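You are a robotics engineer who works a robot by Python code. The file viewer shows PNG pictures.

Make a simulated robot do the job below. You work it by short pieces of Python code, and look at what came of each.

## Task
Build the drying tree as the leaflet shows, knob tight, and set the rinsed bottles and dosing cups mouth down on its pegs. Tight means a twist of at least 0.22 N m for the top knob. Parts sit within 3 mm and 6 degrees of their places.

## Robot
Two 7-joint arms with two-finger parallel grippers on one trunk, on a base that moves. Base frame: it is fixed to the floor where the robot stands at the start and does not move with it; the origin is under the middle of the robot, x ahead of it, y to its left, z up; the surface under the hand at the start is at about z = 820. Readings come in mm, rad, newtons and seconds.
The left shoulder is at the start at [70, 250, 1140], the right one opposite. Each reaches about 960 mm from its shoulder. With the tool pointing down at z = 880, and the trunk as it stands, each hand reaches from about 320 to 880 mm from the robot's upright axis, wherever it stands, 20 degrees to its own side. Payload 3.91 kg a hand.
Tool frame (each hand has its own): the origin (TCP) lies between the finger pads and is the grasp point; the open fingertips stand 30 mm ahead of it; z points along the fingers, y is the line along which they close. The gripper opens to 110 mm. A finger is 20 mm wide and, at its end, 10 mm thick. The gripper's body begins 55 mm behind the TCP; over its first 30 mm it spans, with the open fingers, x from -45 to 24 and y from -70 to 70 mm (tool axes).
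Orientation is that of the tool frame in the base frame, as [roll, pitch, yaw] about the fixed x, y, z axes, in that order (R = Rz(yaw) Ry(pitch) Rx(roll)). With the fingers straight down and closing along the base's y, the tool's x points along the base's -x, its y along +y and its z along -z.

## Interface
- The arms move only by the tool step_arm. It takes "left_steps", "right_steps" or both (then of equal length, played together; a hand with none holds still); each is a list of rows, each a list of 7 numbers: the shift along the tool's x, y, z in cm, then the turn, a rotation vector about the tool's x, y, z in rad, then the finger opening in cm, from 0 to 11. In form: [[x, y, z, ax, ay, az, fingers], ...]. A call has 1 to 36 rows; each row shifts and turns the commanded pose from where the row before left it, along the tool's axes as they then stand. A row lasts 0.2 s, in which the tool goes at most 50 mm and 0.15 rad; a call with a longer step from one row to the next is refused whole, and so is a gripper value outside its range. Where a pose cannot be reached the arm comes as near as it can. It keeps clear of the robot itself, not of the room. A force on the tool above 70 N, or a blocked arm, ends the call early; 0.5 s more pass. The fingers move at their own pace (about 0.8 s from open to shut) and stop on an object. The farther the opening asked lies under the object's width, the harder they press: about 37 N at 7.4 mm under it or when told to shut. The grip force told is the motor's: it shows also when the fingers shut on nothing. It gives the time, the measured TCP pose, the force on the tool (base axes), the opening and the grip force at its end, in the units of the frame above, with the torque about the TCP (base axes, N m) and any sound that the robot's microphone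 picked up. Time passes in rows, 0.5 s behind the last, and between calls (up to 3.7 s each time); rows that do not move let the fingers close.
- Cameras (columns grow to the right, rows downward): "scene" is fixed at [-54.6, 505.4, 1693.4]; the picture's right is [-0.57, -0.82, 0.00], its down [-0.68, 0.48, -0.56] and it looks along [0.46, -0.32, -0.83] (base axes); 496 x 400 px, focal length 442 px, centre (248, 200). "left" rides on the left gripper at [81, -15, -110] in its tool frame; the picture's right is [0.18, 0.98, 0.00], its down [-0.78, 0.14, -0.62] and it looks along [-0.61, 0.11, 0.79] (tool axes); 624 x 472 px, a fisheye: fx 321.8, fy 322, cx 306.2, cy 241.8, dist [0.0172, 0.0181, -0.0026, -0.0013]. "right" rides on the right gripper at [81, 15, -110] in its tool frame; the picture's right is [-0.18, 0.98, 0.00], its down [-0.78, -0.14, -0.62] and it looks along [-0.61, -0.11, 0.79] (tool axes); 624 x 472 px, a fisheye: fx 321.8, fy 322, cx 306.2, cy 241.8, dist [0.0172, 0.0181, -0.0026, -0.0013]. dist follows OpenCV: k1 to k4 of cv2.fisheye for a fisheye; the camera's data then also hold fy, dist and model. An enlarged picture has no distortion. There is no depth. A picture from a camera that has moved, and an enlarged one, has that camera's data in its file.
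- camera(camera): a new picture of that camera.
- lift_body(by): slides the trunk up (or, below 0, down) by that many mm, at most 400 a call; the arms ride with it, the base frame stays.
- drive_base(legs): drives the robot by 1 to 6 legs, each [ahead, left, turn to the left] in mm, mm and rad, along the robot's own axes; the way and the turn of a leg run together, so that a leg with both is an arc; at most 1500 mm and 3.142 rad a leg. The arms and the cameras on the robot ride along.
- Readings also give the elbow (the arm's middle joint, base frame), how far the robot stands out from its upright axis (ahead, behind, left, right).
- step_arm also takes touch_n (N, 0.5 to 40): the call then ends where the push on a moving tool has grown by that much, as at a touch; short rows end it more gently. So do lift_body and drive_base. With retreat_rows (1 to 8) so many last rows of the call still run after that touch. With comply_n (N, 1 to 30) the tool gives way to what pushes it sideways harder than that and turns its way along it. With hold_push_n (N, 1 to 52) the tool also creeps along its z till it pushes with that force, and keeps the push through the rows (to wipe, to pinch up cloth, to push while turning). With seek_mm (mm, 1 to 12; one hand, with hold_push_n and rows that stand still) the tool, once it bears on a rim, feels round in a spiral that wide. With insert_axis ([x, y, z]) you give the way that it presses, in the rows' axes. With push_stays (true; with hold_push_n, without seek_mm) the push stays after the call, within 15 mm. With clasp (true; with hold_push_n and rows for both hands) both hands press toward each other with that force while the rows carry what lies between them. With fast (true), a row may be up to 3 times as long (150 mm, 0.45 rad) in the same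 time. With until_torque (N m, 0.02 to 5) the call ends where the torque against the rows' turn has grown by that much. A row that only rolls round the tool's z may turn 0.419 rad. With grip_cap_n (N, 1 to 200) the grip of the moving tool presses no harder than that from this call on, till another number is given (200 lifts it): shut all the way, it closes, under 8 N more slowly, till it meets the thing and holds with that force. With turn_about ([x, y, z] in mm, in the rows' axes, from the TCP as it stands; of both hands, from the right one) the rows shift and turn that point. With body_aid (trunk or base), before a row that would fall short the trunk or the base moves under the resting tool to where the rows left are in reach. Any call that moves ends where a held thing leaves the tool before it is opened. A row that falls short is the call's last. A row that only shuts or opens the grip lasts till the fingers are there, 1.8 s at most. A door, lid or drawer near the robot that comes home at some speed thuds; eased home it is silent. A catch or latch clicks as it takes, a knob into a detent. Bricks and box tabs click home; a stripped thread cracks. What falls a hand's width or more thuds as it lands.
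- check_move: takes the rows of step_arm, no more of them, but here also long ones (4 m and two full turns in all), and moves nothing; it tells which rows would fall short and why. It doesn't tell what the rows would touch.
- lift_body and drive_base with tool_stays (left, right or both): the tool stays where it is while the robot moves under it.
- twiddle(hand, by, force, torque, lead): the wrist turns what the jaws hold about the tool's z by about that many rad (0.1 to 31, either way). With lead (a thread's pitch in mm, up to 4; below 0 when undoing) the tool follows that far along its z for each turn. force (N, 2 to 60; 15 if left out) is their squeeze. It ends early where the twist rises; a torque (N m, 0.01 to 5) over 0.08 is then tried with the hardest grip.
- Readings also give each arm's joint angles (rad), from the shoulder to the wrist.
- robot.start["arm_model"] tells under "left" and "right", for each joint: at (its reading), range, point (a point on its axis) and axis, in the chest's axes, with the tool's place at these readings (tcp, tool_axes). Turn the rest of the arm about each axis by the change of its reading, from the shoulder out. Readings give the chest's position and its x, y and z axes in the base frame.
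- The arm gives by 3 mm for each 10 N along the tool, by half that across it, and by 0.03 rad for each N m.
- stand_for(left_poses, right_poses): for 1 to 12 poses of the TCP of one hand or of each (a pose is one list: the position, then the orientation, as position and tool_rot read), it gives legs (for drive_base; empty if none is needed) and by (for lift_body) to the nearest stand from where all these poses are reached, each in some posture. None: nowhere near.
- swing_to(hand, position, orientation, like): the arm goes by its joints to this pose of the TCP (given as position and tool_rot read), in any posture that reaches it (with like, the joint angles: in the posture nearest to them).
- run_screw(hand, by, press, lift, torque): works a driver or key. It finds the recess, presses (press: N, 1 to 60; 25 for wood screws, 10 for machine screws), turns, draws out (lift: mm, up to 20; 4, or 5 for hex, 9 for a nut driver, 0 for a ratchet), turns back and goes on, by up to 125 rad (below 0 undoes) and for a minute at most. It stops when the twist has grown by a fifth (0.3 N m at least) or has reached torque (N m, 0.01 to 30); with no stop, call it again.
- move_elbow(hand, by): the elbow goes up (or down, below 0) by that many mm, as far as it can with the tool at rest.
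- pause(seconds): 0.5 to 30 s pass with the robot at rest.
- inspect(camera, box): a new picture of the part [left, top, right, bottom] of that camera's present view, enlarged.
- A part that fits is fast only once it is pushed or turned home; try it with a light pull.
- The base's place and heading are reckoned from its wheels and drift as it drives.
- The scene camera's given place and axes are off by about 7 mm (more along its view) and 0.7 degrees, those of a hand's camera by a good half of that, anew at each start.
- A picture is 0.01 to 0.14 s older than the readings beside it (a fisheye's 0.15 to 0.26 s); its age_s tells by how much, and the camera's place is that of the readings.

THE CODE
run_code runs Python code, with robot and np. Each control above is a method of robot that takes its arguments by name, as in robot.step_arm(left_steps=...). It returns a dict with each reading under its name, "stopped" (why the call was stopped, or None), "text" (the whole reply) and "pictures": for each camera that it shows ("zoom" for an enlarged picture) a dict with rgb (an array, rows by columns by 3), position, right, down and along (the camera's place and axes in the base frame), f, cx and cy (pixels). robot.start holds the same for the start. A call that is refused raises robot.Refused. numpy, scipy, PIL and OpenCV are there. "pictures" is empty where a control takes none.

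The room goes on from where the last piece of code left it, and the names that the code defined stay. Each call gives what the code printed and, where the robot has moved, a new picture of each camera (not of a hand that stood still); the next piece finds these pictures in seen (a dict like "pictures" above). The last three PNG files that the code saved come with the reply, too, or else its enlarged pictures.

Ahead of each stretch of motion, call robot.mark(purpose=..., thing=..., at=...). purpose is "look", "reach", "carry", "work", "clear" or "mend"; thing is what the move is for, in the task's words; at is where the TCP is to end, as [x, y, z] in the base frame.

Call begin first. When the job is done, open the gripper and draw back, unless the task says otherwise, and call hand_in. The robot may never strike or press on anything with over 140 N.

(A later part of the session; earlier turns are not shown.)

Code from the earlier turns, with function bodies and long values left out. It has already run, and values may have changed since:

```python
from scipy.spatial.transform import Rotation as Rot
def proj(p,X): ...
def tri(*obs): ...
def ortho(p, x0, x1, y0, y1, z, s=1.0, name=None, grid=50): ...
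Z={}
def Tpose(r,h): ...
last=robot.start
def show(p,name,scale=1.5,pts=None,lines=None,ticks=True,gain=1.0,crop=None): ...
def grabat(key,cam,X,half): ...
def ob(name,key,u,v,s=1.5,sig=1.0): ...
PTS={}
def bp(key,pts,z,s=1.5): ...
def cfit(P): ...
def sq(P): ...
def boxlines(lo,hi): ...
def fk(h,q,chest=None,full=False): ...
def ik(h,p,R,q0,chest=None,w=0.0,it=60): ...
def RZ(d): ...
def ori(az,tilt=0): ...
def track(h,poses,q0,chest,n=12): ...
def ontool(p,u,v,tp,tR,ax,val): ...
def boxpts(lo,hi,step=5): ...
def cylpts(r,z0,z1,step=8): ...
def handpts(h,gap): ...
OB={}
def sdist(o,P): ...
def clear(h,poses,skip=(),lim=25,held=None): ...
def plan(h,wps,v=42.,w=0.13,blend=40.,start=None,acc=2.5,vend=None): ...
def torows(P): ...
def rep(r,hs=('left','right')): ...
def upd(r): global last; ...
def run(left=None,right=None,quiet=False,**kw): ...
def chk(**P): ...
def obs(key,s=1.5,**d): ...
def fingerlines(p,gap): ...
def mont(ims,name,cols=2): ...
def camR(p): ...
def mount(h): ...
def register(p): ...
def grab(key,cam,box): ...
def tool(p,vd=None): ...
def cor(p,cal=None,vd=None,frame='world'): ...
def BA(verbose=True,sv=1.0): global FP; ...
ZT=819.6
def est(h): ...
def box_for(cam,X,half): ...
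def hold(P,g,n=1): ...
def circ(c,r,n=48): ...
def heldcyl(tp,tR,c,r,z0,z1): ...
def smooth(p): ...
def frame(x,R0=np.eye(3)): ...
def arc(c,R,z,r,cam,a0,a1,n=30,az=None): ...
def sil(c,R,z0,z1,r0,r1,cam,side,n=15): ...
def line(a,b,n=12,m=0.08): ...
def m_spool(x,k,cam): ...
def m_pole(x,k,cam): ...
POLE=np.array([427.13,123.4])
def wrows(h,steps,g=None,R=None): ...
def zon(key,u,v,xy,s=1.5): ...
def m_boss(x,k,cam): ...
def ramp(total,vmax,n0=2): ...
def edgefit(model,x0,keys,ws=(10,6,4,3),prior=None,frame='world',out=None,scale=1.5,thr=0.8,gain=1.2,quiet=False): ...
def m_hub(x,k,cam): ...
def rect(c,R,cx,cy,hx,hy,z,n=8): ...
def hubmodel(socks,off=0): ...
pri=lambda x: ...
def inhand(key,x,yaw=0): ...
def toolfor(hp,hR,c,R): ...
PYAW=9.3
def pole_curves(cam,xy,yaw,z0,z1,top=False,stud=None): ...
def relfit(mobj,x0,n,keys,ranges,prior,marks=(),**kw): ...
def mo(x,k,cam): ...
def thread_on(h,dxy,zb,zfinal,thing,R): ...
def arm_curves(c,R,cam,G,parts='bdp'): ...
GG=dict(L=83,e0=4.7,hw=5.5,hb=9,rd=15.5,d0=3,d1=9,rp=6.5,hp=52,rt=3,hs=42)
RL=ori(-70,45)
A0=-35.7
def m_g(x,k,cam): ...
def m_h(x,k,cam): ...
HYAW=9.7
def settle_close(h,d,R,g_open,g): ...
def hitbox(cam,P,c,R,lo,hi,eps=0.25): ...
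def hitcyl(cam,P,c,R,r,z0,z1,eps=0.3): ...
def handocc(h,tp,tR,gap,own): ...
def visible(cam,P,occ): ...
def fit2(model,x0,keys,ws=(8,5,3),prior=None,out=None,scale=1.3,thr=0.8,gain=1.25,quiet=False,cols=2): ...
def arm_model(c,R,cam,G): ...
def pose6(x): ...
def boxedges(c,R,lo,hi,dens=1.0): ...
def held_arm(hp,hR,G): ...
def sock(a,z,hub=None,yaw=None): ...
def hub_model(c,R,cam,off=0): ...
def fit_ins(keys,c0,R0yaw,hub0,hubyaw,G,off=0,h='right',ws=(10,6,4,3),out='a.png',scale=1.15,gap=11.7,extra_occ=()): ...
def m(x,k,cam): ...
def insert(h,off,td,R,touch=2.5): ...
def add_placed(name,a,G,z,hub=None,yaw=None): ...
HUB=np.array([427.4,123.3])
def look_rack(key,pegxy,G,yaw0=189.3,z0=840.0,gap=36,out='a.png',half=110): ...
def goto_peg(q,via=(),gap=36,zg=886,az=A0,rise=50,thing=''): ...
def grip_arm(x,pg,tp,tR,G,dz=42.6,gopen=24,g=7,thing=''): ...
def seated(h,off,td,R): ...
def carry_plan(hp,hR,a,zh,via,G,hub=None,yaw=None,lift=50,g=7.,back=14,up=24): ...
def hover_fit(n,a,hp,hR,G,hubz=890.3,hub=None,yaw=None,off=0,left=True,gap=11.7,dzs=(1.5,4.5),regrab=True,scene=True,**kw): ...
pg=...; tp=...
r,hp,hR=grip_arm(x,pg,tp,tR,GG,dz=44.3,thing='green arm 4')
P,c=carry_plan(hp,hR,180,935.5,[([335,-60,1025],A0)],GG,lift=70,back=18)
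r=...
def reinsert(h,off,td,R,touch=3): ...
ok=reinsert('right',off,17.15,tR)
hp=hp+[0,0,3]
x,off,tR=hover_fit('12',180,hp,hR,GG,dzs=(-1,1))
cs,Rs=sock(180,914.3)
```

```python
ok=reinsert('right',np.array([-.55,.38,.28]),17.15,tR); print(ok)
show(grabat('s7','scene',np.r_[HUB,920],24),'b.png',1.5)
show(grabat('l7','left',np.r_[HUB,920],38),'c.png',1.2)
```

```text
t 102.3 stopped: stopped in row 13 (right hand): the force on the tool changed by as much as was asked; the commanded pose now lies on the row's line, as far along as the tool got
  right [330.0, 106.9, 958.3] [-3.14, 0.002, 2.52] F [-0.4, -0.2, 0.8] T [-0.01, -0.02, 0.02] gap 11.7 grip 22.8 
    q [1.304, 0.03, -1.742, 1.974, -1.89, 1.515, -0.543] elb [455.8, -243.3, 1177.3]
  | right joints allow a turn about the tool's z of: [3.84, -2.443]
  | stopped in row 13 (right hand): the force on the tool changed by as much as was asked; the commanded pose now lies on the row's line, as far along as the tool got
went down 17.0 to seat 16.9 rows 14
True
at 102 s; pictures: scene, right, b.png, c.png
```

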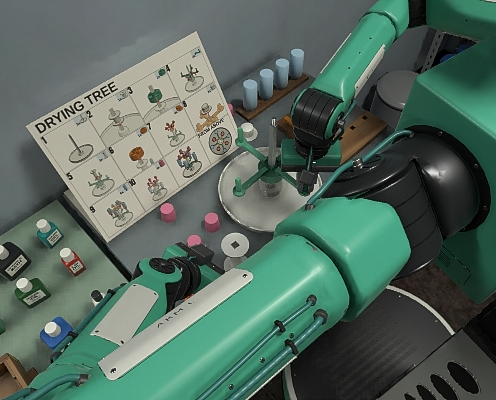

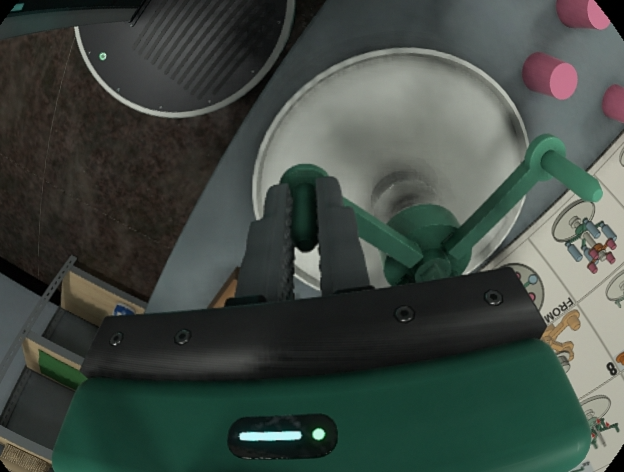

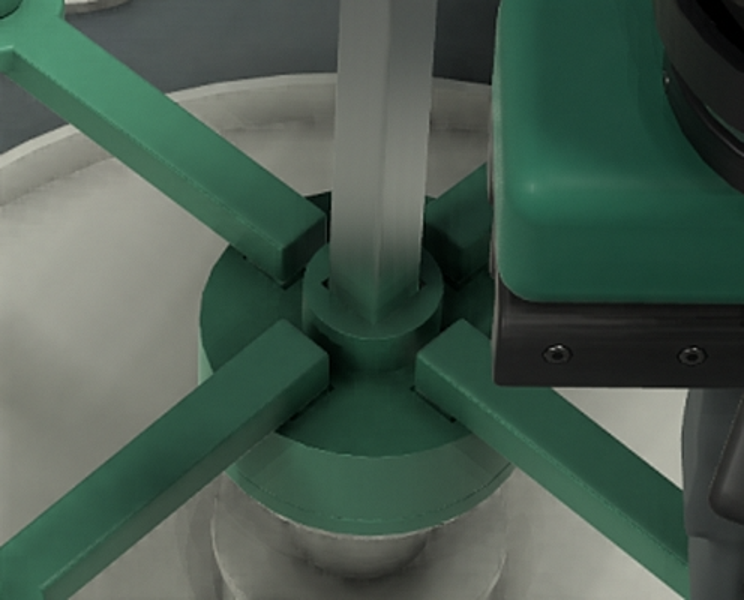

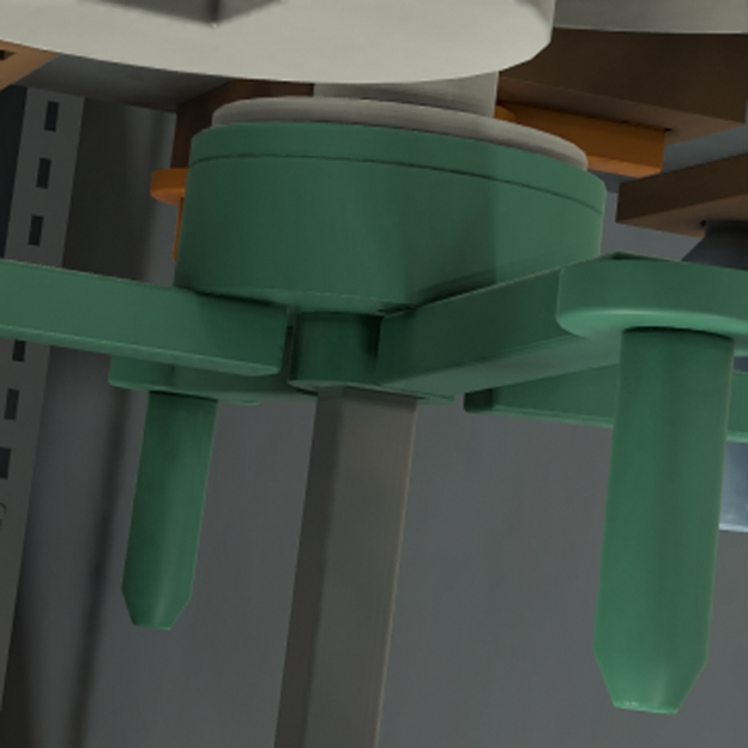

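```python
add_placed('gN',180,GG,914.3)
def lspool_model(c,R,cam,H=95,r=27.75,rb=13.55,yaw=None):
    o=[arc(c,R,0,r,cam,-180,180,50),arc(c,R,4,r,cam,-180,180,50),arc(c,R,H-4,r,cam,-180,180,50),arc(c,R,H,r,cam,-180,180,50),sil(c,R,6,H-6,rb,rb,cam,1,25),sil(c,R,6,H-6,rb,rb,cam,-1,25)]+rect(c,R,0,0,6.65,6.65,H)
    return o,[('c',c,R,r,0,4),('c',c,R,r,H-4,H),('c',c,R,rb,0,H)]
e=est('left'); grab('l13','left',[225,55,395,235]); tp,tR=tool(Z['l13'])
def m(x,k,cam):
    c,R=pose6([*x[:3],0,0,x[3]]); o,oc=lspool_model(c,R,cam,x[4]); return o,oc+handocc('left',tp,tR,72,True),np.zeros(3)
xs=fit2(m,[307.3,300,819.8,4.5,95],['l13'],ws=(10,6,4,3),prior=lambda x:np.r_[(x[:3]-[307.3,300,819.8])/1.5],out='a.png')
gL=np.r_[xs[:2],xs[2]+44.6]-10*RL[:,2]
PL=plan('left',[(gL+[0,0,1],RL,72)],start=(tp,tR,72.),v=18)
OB['lspool']=('cyl',*xs[:2],14,ZT,915); OB['lspoolt']=('cyl',*xs[:2],28,xs[2]+91,xs[2]+95); OB['lspoolb']=('cyl',*xs[:2],28,ZT,824)
print(clear('left',PL+[(gL,RL,g) for g in(55,40,27)],lim=12))
A1=-65.7
for i in range(1,5): OB[f'P{i}']=('cyl',*PTS[f'P{i}'][:2],10.5,840,873); OB[f'Pd{i}']=('cyl',*PTS[f'P{i}'][:2],19.5,840,849.5)
PR=goto_peg(PTS['P1'],via=[([400,-45,1020],ori(-50),42)],gap=42,zg=887,az=A1,thing='long spool')
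```

```text
fit [307.8  300.2  819.87   3.16  95.02] 
 sd [0.1  0.21 0.18 2.02 0.13] n [216] med 0.44
[(-0.5, 'lspool', 'finger', 11), (3.2, 'lspoolt', 'finger', 11), (9.8, 'lspoolt', 'body', 9)]
15 [(4.9, 'gNbar', 'finger', 0), (5.1, 'gNdisc', 'finger', 0), (7.7, 'Pd1', 'finger', 13), (8.4, 'gNpeg', 'finger', 0), (8.5, 'orack', 'finger', 13), (10.6, 'P1', 'finger', 13)]
every row is in reach
at 102 s; pictures: scene, a.png
```

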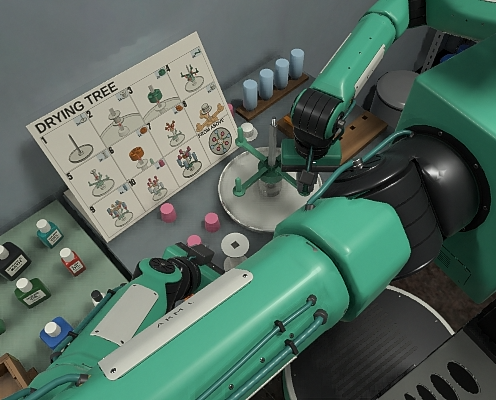

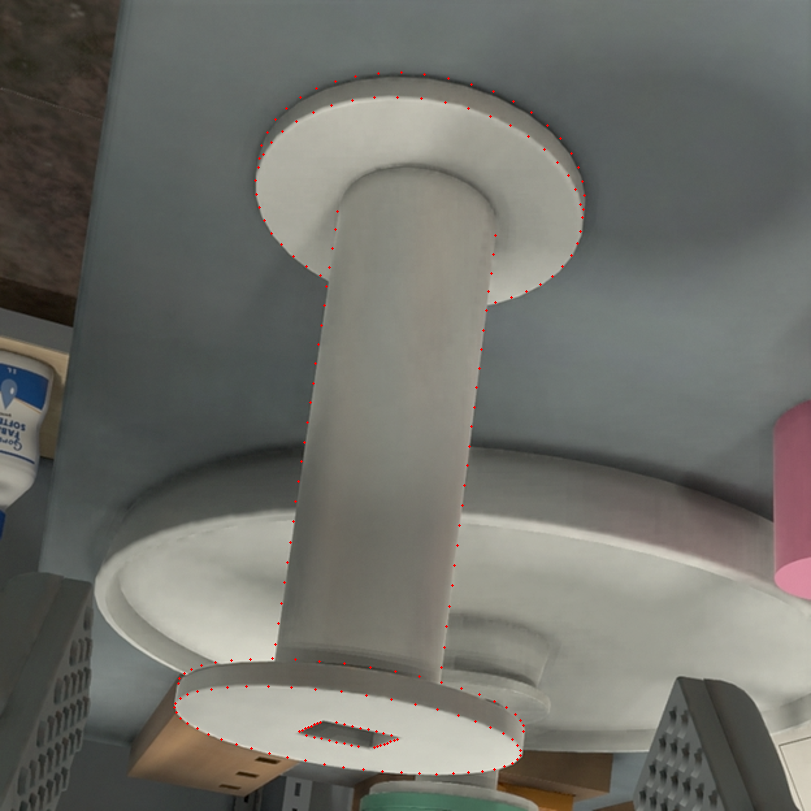

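```python
robot.mark(purpose='reach',thing='long spool',at=gL.tolist())
PLd=[PL[0]]*4+PL
r=run(left=PLd,right=PR)
e=est('left'); grab('l14','left',[205,75,415,320]); tp,tR=tool(Z['l14'])
xs=fit2(m,xs,['l14'],ws=(12,7,4,3),prior=lambda x:np.r_[(x[:3]-[307.8,300.2,819.8])/2,(x[3]-4.5)/.1,(x[4]-95)/.05],out='a.png')
print(np.r_[xs[:2],xs[2]+44.6]-10*RL[:,2]-tp)
est('right'); show(grab('r14','right',[230,120,480,330]),'b.png')
show(grabat('s14','scene',[555,-45,850],22),'c.png',2)
```

```text
t 105.8 stopped: None
  left [305.3, 307.1, 873.2] [-3.14, 0.783, 1.922] F [0.3, 0.0, 0.7] T [-0.02, -0.03, 0.0] gap 72.0 grip 0.0 
    q [0.632, 1.536, -1.611, 2.22, 1.855, -0.202, -1.208] elb [90.6, 649.5, 1256.8]
  right [530.1, -44.7, 886.1] [-3.14, -0.004, 1.993] F [0.1, -0.9, 0.3] T [0.0, 0.03, 0.0] gap 41.2 grip 0.0 
    q [1.232, 0.414, -1.684, 1.688, -1.913, 1.365, -0.668] elb [422.7, -390.3, 1161.6]
  | left joints allow a turn about the tool's z of: [1.745, -4.189]
  | right joints allow a turn about the tool's z of: [4.189, -2.269]
fit [308.26 300.09 819.1    4.5   95.  ] 
 sd [0.1  0.2  0.12 0.1  0.05] n [106] med 0.63
[ 0.573 -0.244 -1.694]
at 106 s; pictures: scene, right, left, a.png, b.png, c.png
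```

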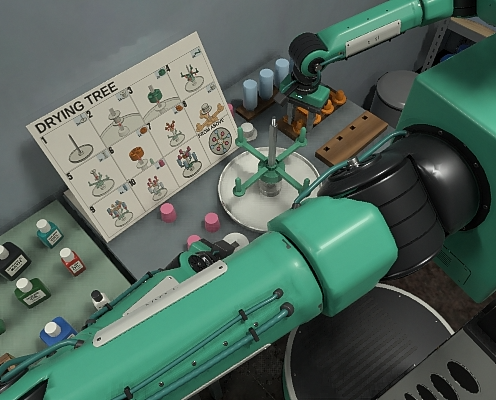

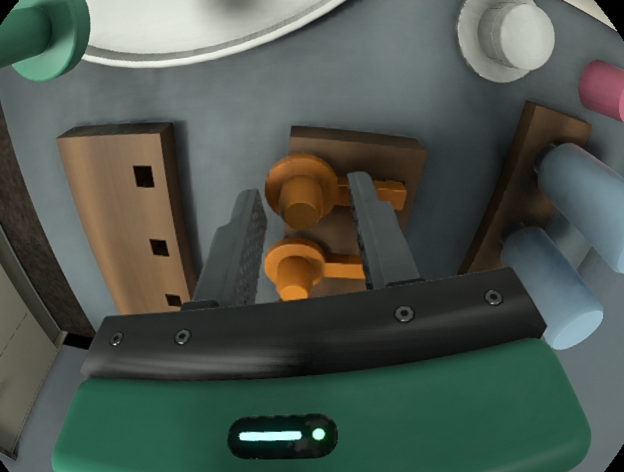

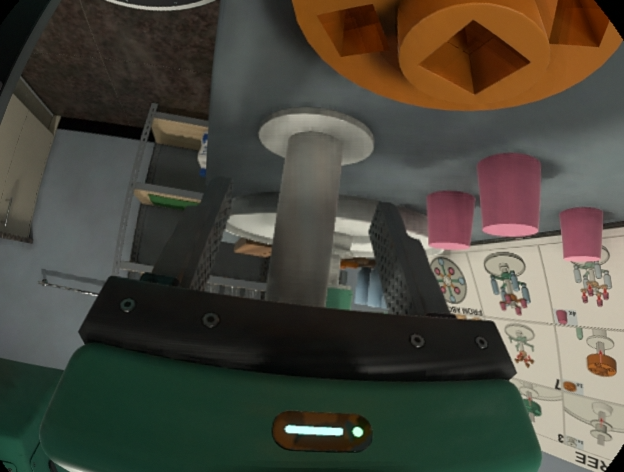

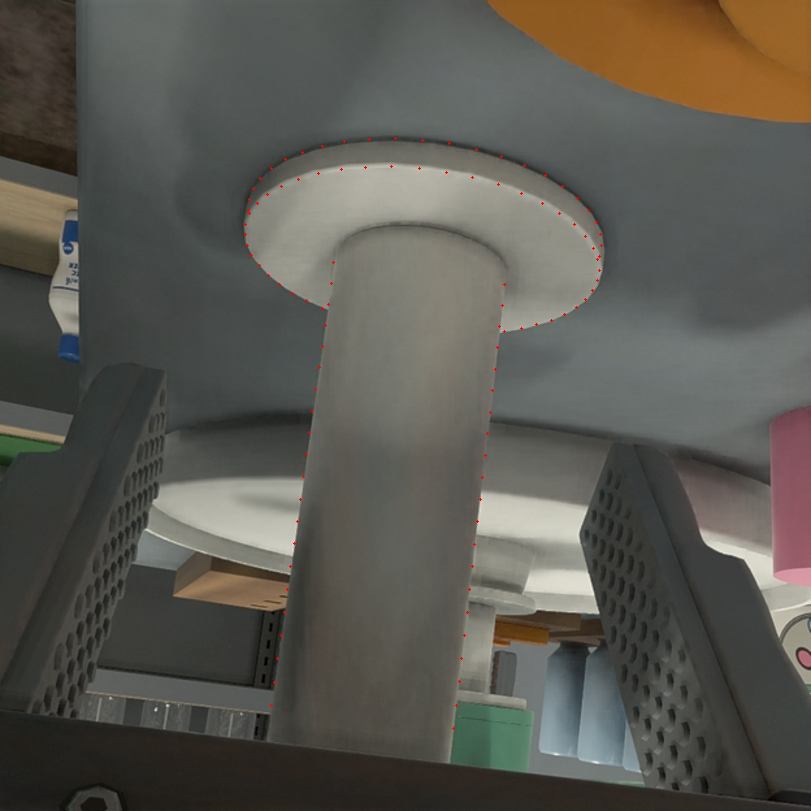

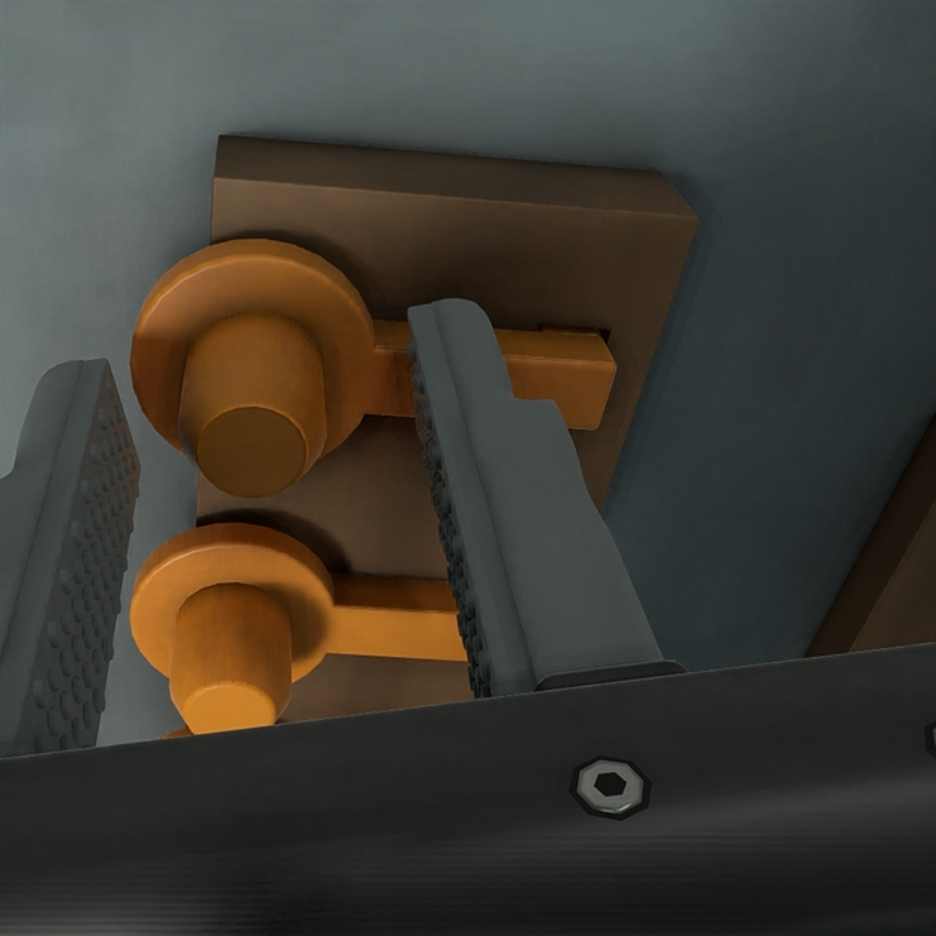

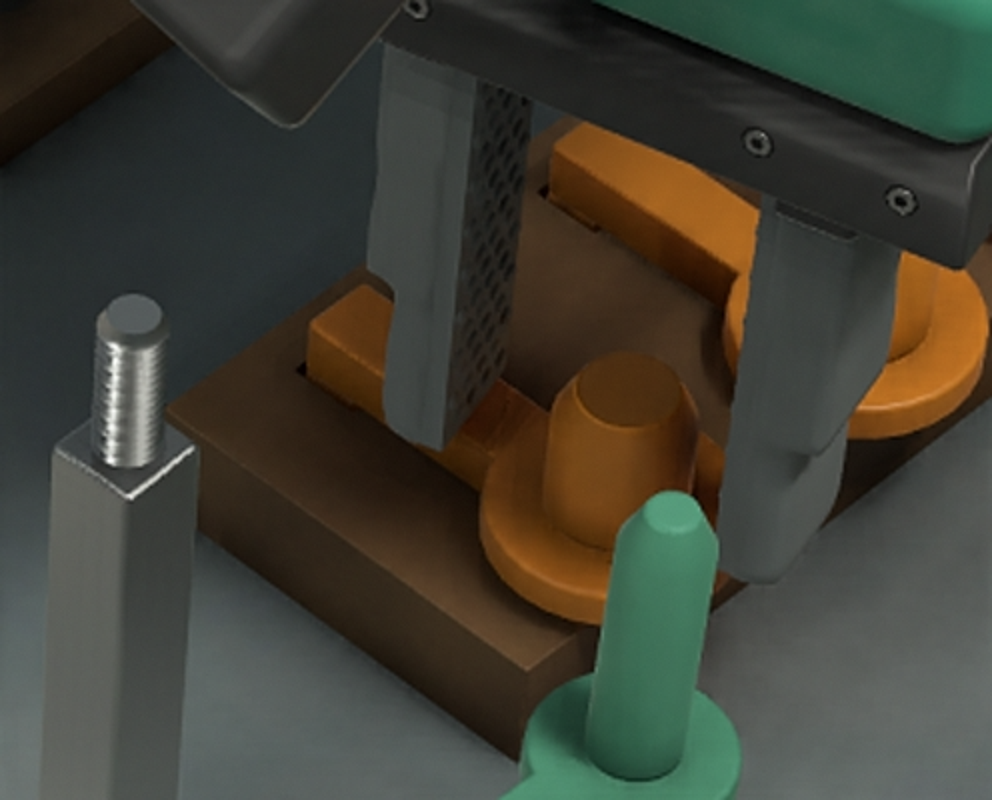

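```python
d=np.array([.57,-.24,-1.2]); robot.mark(purpose='reach',thing='long spool',at=(tp+d).tolist())
r=settle_close('left',d,tR,40,22)
e=est('left'); grab('l15','left',[205,75,415,320]); tp,tR=tool(Z['l15'])
def m(x,k,cam):
    c,R=pose6(x); o,oc=lspool_model(c,R,cam); return o,oc+handocc('left',tp,tR,27,True),np.zeros(3)
xs=fit2(m,[*xs[:3],0,0,4.5],['l15'],ws=(12,7,4,3),prior=lambda x:np.r_[(x[:3]-[307.8,300.2,819.8])/2,x[3:5]/.2,(x[5]-4.5)/.01],out='a.png')
c,R=pose6(xs); hp=tR.T@(c-tp); hR=tR.T@RZ(4.5); print(hp)
for k in('lspool','lspoolt','lspoolb'): OB.pop(k)
pH,Rp=toolfor(hp,hR,np.r_[POLE,1077],RZ(PYAW)); o_=tp-c
H=np.vstack([cylpts(28,0,4,4),cylpts(28,91,95,4),cylpts(14,4,91,10)])@hR.T+hp
P=plan('left',[(tp+[0,0,50],tR,22),(np.array([368,288,990])+o_,Rp,22),(np.array([418,160,1108])+o_,Rp,22),(pH+[0,0,20],Rp,22),(pH+[0,0,4],Rp,22)],start=(tp,tR,22.),blend=[25,60,30,10])
P+=[(pH+[0,0,1.5],Rp,22.),(pH,Rp,22.)]
print(len(P),clear('left',P[1:],held=H)); chk(left=P)
```

```text
t 108.3 stopped: None
  left [306.4, 305.5, 870.9] [3.139, 0.781, 1.921] F [-0.6, 1.3, -0.7] T [-0.01, -0.01, 0.03] gap 25.6 grip 18.0 
    q [0.632, 1.534, -1.611, 2.22, 1.827, -0.201, -1.183] elb [89.1, 649.9, 1260.4]
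  | left_mean force: [0.0, 0.0, -0.11]
  | right_mean force: [0.15, -0.22, 0.04]
  | left joints allow a turn about the tool's z of: [1.745, -4.189]
fit [308.33 301.43 820.52  -0.12  -0.25   4.5 ] 
 sd [0.11 0.22 0.12 0.12 0.09 0.01] n [85] med 0.34
[32.316 -0.003 41.018]
16 [(8.7, 'table', 'held', 0), (12.2, 'pole', 'held', 14)]
every row is in reach
at 108 s; pictures: scene, left, a.png
```

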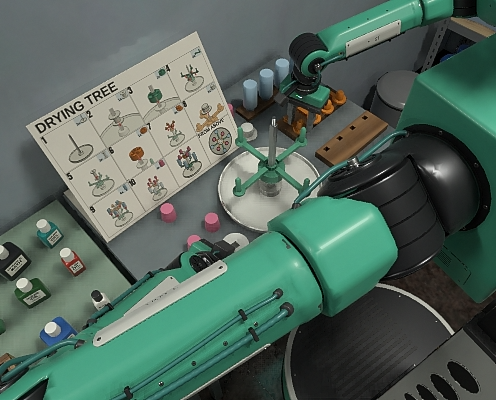

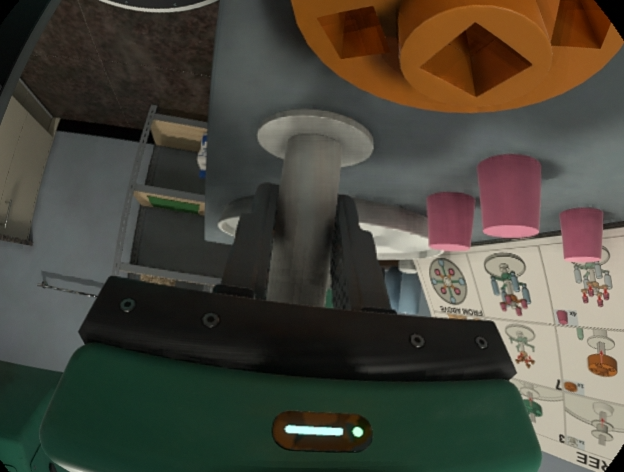

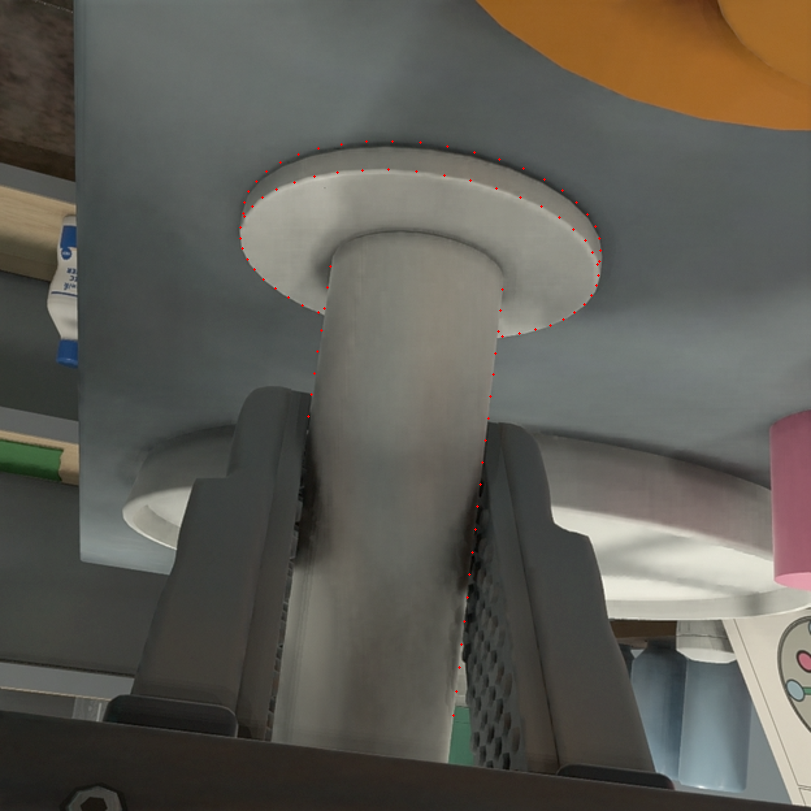

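```python
robot.mark(purpose='carry',thing='long spool',at=(pH+[0,0,-152]).tolist())
r=run(left=P)
e=est('left'); print(e[0],pH)
show(grab('l16','left',[205,20,415,240]),'a.png',gain=1.2)
show(grabat('s16','scene',np.r_[POLE,1110],45),'b.png',2)
```

```text
t 111.5 stopped: None
  left [423.2, 128.4, 1127.0] [3.138, 0.787, 2.003] F [0.2, 1.1, -0.7] T [-0.03, 0.01, 0.04] gap 25.6 grip 18.1 
    q [1.115, 1.1, -1.148, 2.47, 1.292, -0.962, 0.218] elb [249.7, 598.6, 1204.9]
  | left joints allow a turn about the tool's z of: [3.142, -2.793]
[ 424.655  128.31  1127.482] [ 424.588  128.807 1128.876]
at 112 s; pictures: scene, left, a.png, b.png
```

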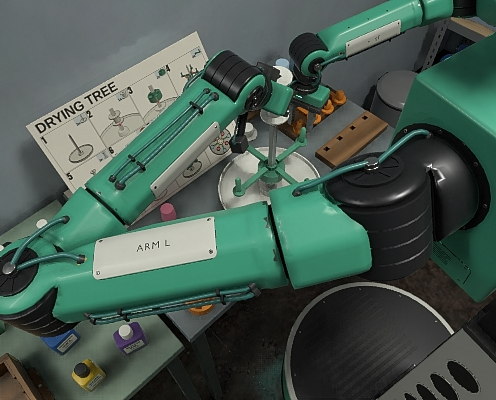

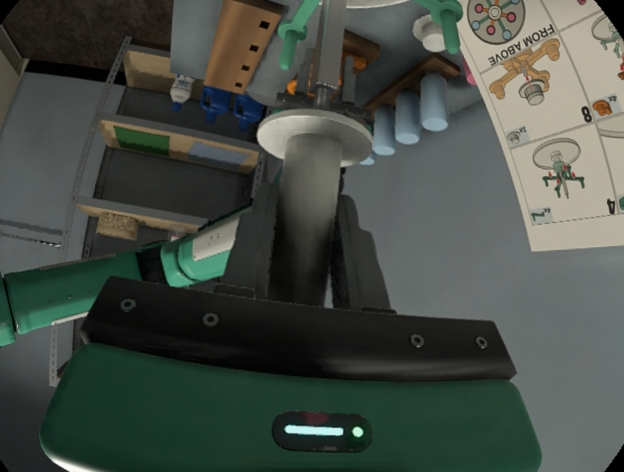

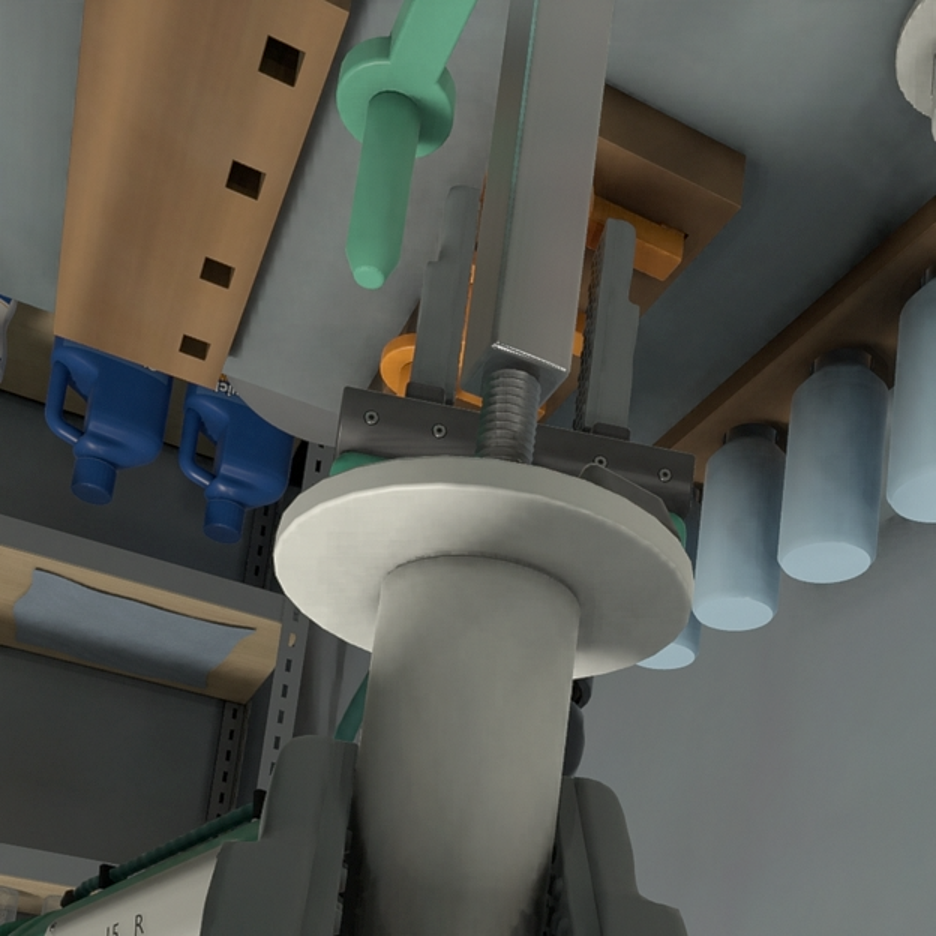

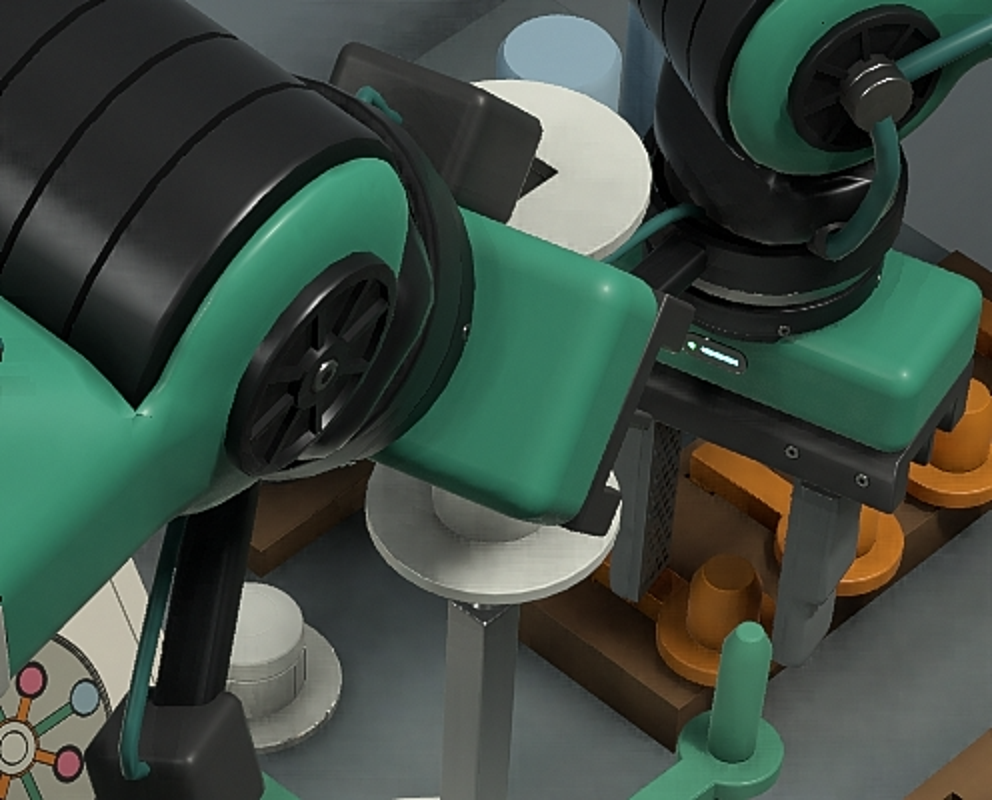

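```python
def pole_model(xy,cam,z0=930,z1=1046):
    o=pole_curves(cam,xy,PYAW,z0,z1); c=np.r_[xy,0]
    o+=[sil(c,np.eye(3),1053,1066,3.9,3.9,cam,s,8) for s in(1,-1)]
    return o,[('b',c,RZ(PYAW),[-5.7,-5.7,850],[5.7,5.7,1049]),('c',c,np.eye(3),3.9,1040,1070)]
grabat('s16b','scene',np.r_[POLE,1170],14)
tp,tR=tool(Z['l16']); c0=tp+tR@hp; C16=cor(Z['l16'])
def m(x,k,cam):
    d=x[6:9] if k[0]=='l' else np.zeros(3); c,R=pose6(x); o,oc=lspool_model(c,R,cam+d); o2,oc2=pole_model(x[9:11],cam+d,1000)
    return o+o2,oc+oc2+handocc('left',tp+x[6:9],tR,27,k[0]=='l'),d
def pr(x):
    o=[x[3:5]/1,[(x[5]-9.3)/3],x[6:9]/1.5,(x[9:11]-POLE)/.3]
    for nm,u,v in(('pNL',492,345),('pFL',568,372)): o.append((proj(C16,PTS[nm]-x[6:9])-np.array([u,v])/1.5)/1.5)
    return np.concatenate(o)
x=fit2(m,np.r_[c0,0,0,9.3,0,0,0,POLE],['l16','s16','s16b'],ws=(10,6,4,3),prior=pr,out='a.png',scale=1.2)
print(c0,x[9:11]-x[:2])
```

```text
fit [ 426.61  122.57 1076.18   -0.21   -0.55    9.05   -0.75    0.03    0.34  427.09  123.31] 
 sd [0.25 0.32 0.32 0.11 0.08 1.23 0.25 0.31 0.32 0.19 0.17] n [142, 125, 37] med 0.38
[ 427.408  122.649 1075.644] [0.48  0.744]
at 112 s; pictures: a.png
```

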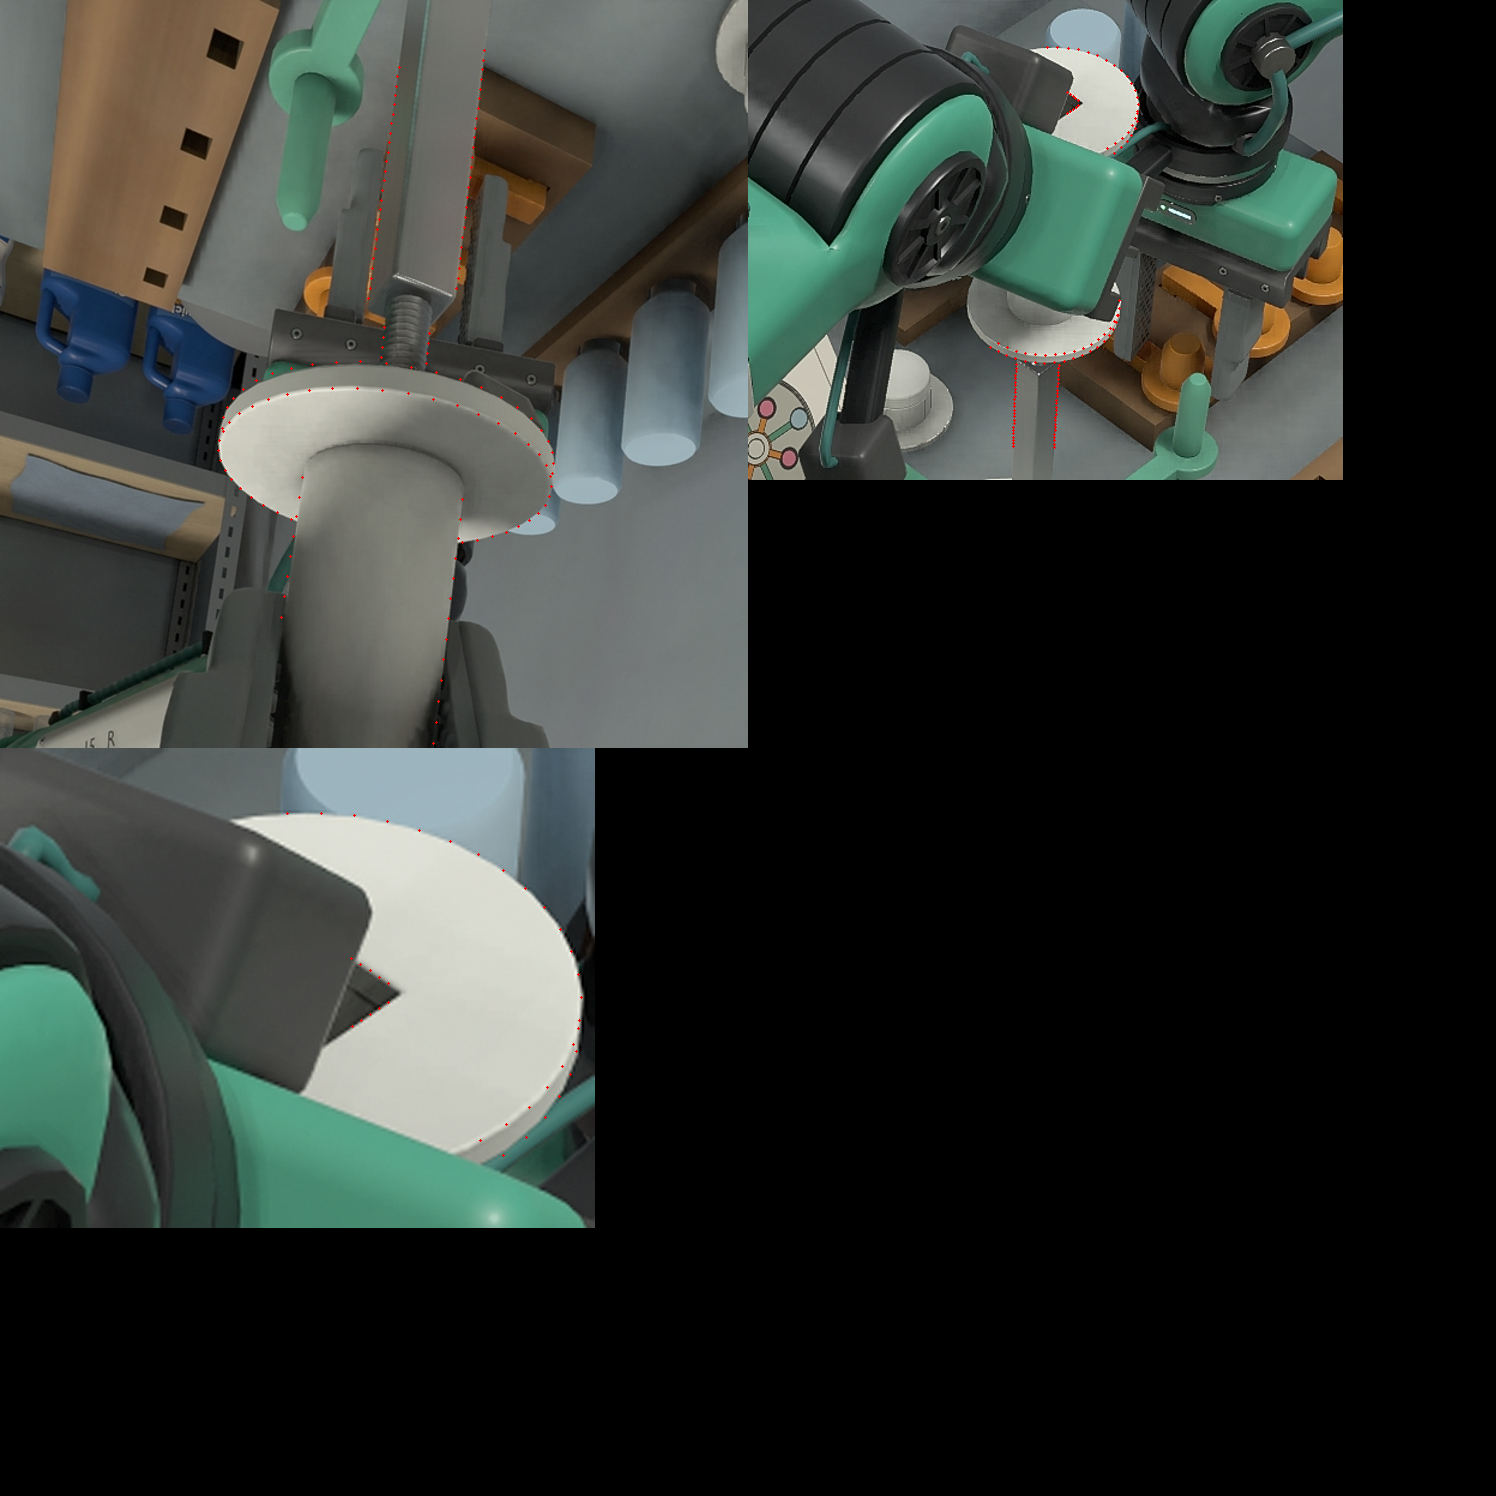

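```python
def thread_on(h,dxy,zb,zfinal,thing,R,tilt=None,lever=None,comply=3):
    dx,dy=dxy; d1=zb-1049-3.5
    a=ramp(d1,5,1); st=[[dx*f,dy*f,-s] for s,f in zip(a,[.6,.4]+[0]*20)]+[[0,0,-1.8]]*4+[[0,0,-3]]*2
    done=-np.sum(st,0)[2]; tp=np.array(last[h+'_position']); rows=wrows(h,st,R=R)
    if tilt is not None:
        w=np.radians(np.r_[tilt,0]); sh=np.cross(w,lever); Rn=Rot.from_rotvec(w).as_matrix()@R
        rows=wrows(h,st,R=Rn); rows[0][:3]=list(R.T@(np.array(st[0])+sh)/10); rows[0][3:6]=list(R.T@w); R=Rn
    robot.mark(purpose='carry',thing=thing,at=(tp+[dx,dy,zfinal-zb]).tolist())
    r=run(**{h:rows},touch_n=3)
    if r['stopped'] or abs(r[h+'_contact_force'][2])>2.5: return False
    rest=zb-done-zfinal-5
    if rest>2:
        r=run(**{h:wrows(h,[[0,0,-s] for s in ramp(rest,14)],R=R)},comply_n=comply)
        if r['stopped'] or abs(r[h+'_contact_force'][2])>4: return False
    run(**{h:wrows(h,[[0,0,-1.4]]*8,R=R)},touch_n=3); return True
print(clear('left',[(tp+[0,0,-152],tR,27),(tp+[0,0,-152],tR,70)]))
ok=thread_on('left',.75*(x[9:11]-x[:2]),x[2],924.3,'long spool',tR,tilt=-.7*x[3:5],lever=tp+x[6:9]-x[:3])
e=est('left'); print(ok,e[0],e[0]+e[1]@hp)
show(grab('l17','left',[205,20,415,240]),'a.png',gain=1.2)
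```

```text
[(4.6, 'pole', 'finger', 0), (11.5, 'pole', 'boss', 1), (19.1, 'pole', 'body', 1), (23.0, 'ghubb', 'finger', 0), (23.6, 'gFbar', 'finger', 0), (24.5, 'gNbar', 'finger', 0), (24.8, 'gRbar', 'finger', 0)]
t 114.4 stopped: None
  left [422.8, 129.4, 1091.2] [-3.136, 0.78, 2.009] F [1.0, -0.5, -0.9] T [-0.01, -0.02, -0.01] gap 25.6 grip 18.3 
    q [1.037, 1.101, -1.19, 2.452, 1.203, -0.915, 0.197] elb [241.7, 601.0, 1189.8]
  | left joints allow a turn about the tool's z of: [3.316, -2.967]
t 116.8 stopped: None
  left [423.3, 129.5, 981.4] [-3.14, 0.781, 2.009] F [2.5, 1.3, 1.0] T [0.03, -0.11, -0.02] gap 25.6 grip 17.9 
    q [0.808, 1.073, -1.293, 2.344, 0.935, -0.747, 0.143] elb [223.2, 591.3, 1142.6]
  | left joints allow a turn about the tool's z of: [4.363, -3.84]
t 118.6 stopped: stopped in row 6 (left hand): the force on the tool changed by as much as was asked; the commanded pose now lies on the row's line, as far along as the tool got
  left [424.5, 129.9, 975.6] [-3.139, 0.78, 2.009] F [0.2, 0.3, -0.3] T [-0.02, -0.05, 0.03] gap 25.6 grip 18.2 
    q [0.799, 1.072, -1.297, 2.334, 0.932, -0.738, 0.136] elb [224.6, 593.8, 1141.9]
  | left joints allow a turn about the tool's z of: [4.363, -3.84]
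  | stopped in row 6 (left hand): the force on the tool changed by as much as was asked; the commanded pose now lies on the row's line, as far along as the tool got
True [425.1   130.345 976.498] [427.534 124.898 924.62 ]
at 119 s; pictures: scene, left, a.png
```

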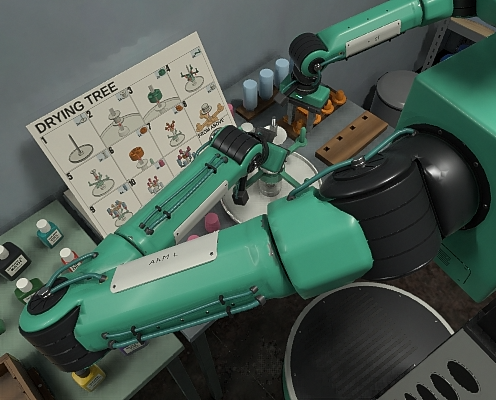

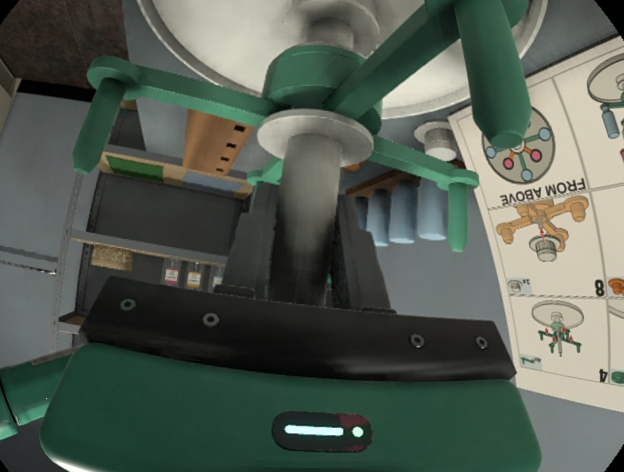

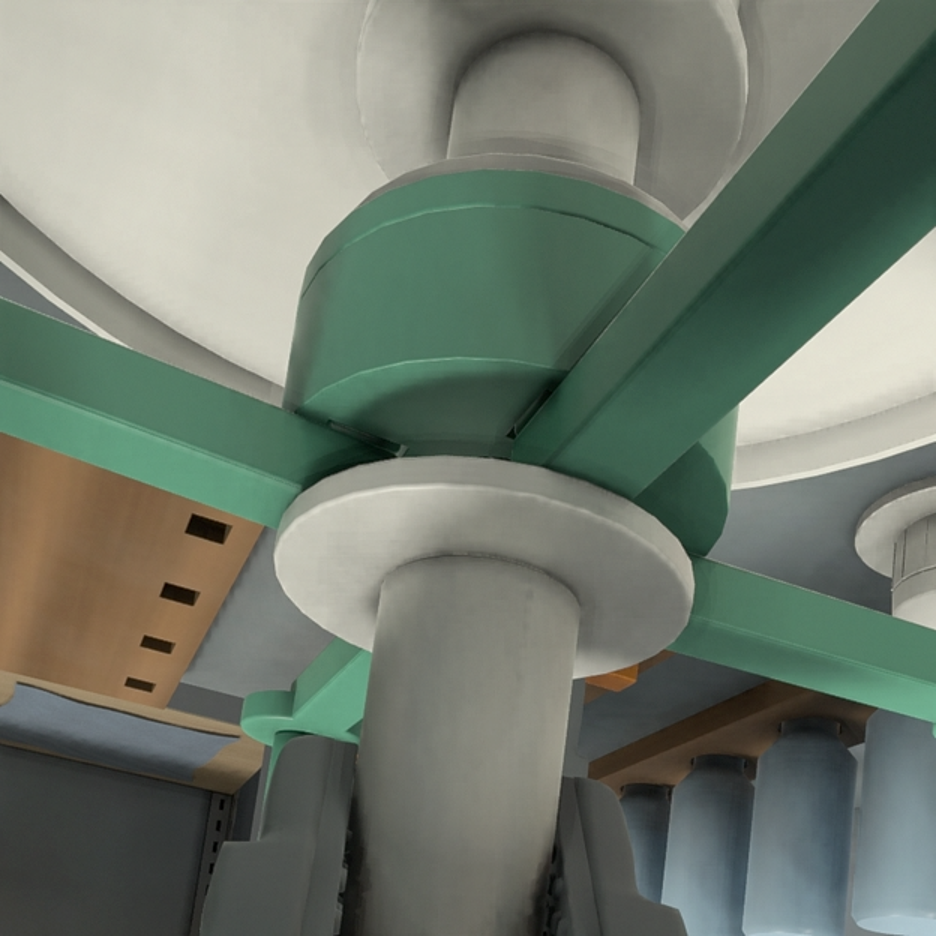

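```python
OB['lspool']=('cyl',*POLE,14,924,1019.5); OB['lspoolt']=('cyl',*POLE,28,1015.5,1019.5); OB['lspoolb']=('cyl',*POLE,28,924,928.5)
def ohub_model(c,R,cam):
    o,oc=hub_model(c,R,cam,45); return o+rect(c,R,0,0,6.6,6.6,34),oc
def m(x,k,cam):
    o,oc=ohub_model(np.array(x[:3]),RZ(x[3]),cam)
    if k=='s_parts': oc=oc+handocc('left',*tool(Z['l1_sp']),80,False)
    return o,oc,np.zeros(3)
xo=fit2(m,[282.5,405.2,819.8,9.5],['l2_c','l_green','s_parts'],ws=(10,6,4,3),out='a.png',scale=1)
AZ=-62; Rg=ori(AZ,45); fw=RZ(AZ)@[1,0,0]; pG=np.r_[xo[:2],852]-8*fw
e=est('left'); P0=[e,(e[0],e[1],66.)]
P0+=plan('left',[(e[0]-85*e[1][:,2],e[1],72),([325,320,1010],Rg,78),(pG+[0,0,70],Rg,78),(pG+[0,0,4],Rg,78)],start=P0[-1],blend=[30,60,35])[1:]
print(len(P0),clear('left',P0[1:])); chk(left=P0)
```

```text
fit [282.72 405.63 819.56   8.27] 
 sd [0.02 0.03 0.02 0.08] n [252, 311, 218] med 0.36
15 [(7.6, 'ohub', 'finger', 12), (8.1, 'table', 'finger', 13), (10.1, 'lspoolt', 'body', 0), (10.8, 'purple', 'body', 13), (12.6, 'pole', 'boss', 0), (13.5, 'lspoolt', 'finger', 0), (17.9, 'lspool', 'finger', 0), (19.7, 'lspool', 'body', 0), (20.3, 'lspoolb', 'finger', 0), (20.3, 'purple', 'wrist', 13), (20.4, 'pole', 'body', 0), (21.6, 'lspoolt', 'boss', 0), (23.6, 'pole', 'finger', 0), (24.4, 'gFbar', 'finger', 0)]
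every row is in reach
at 119 s; pictures: scene, a.png
```

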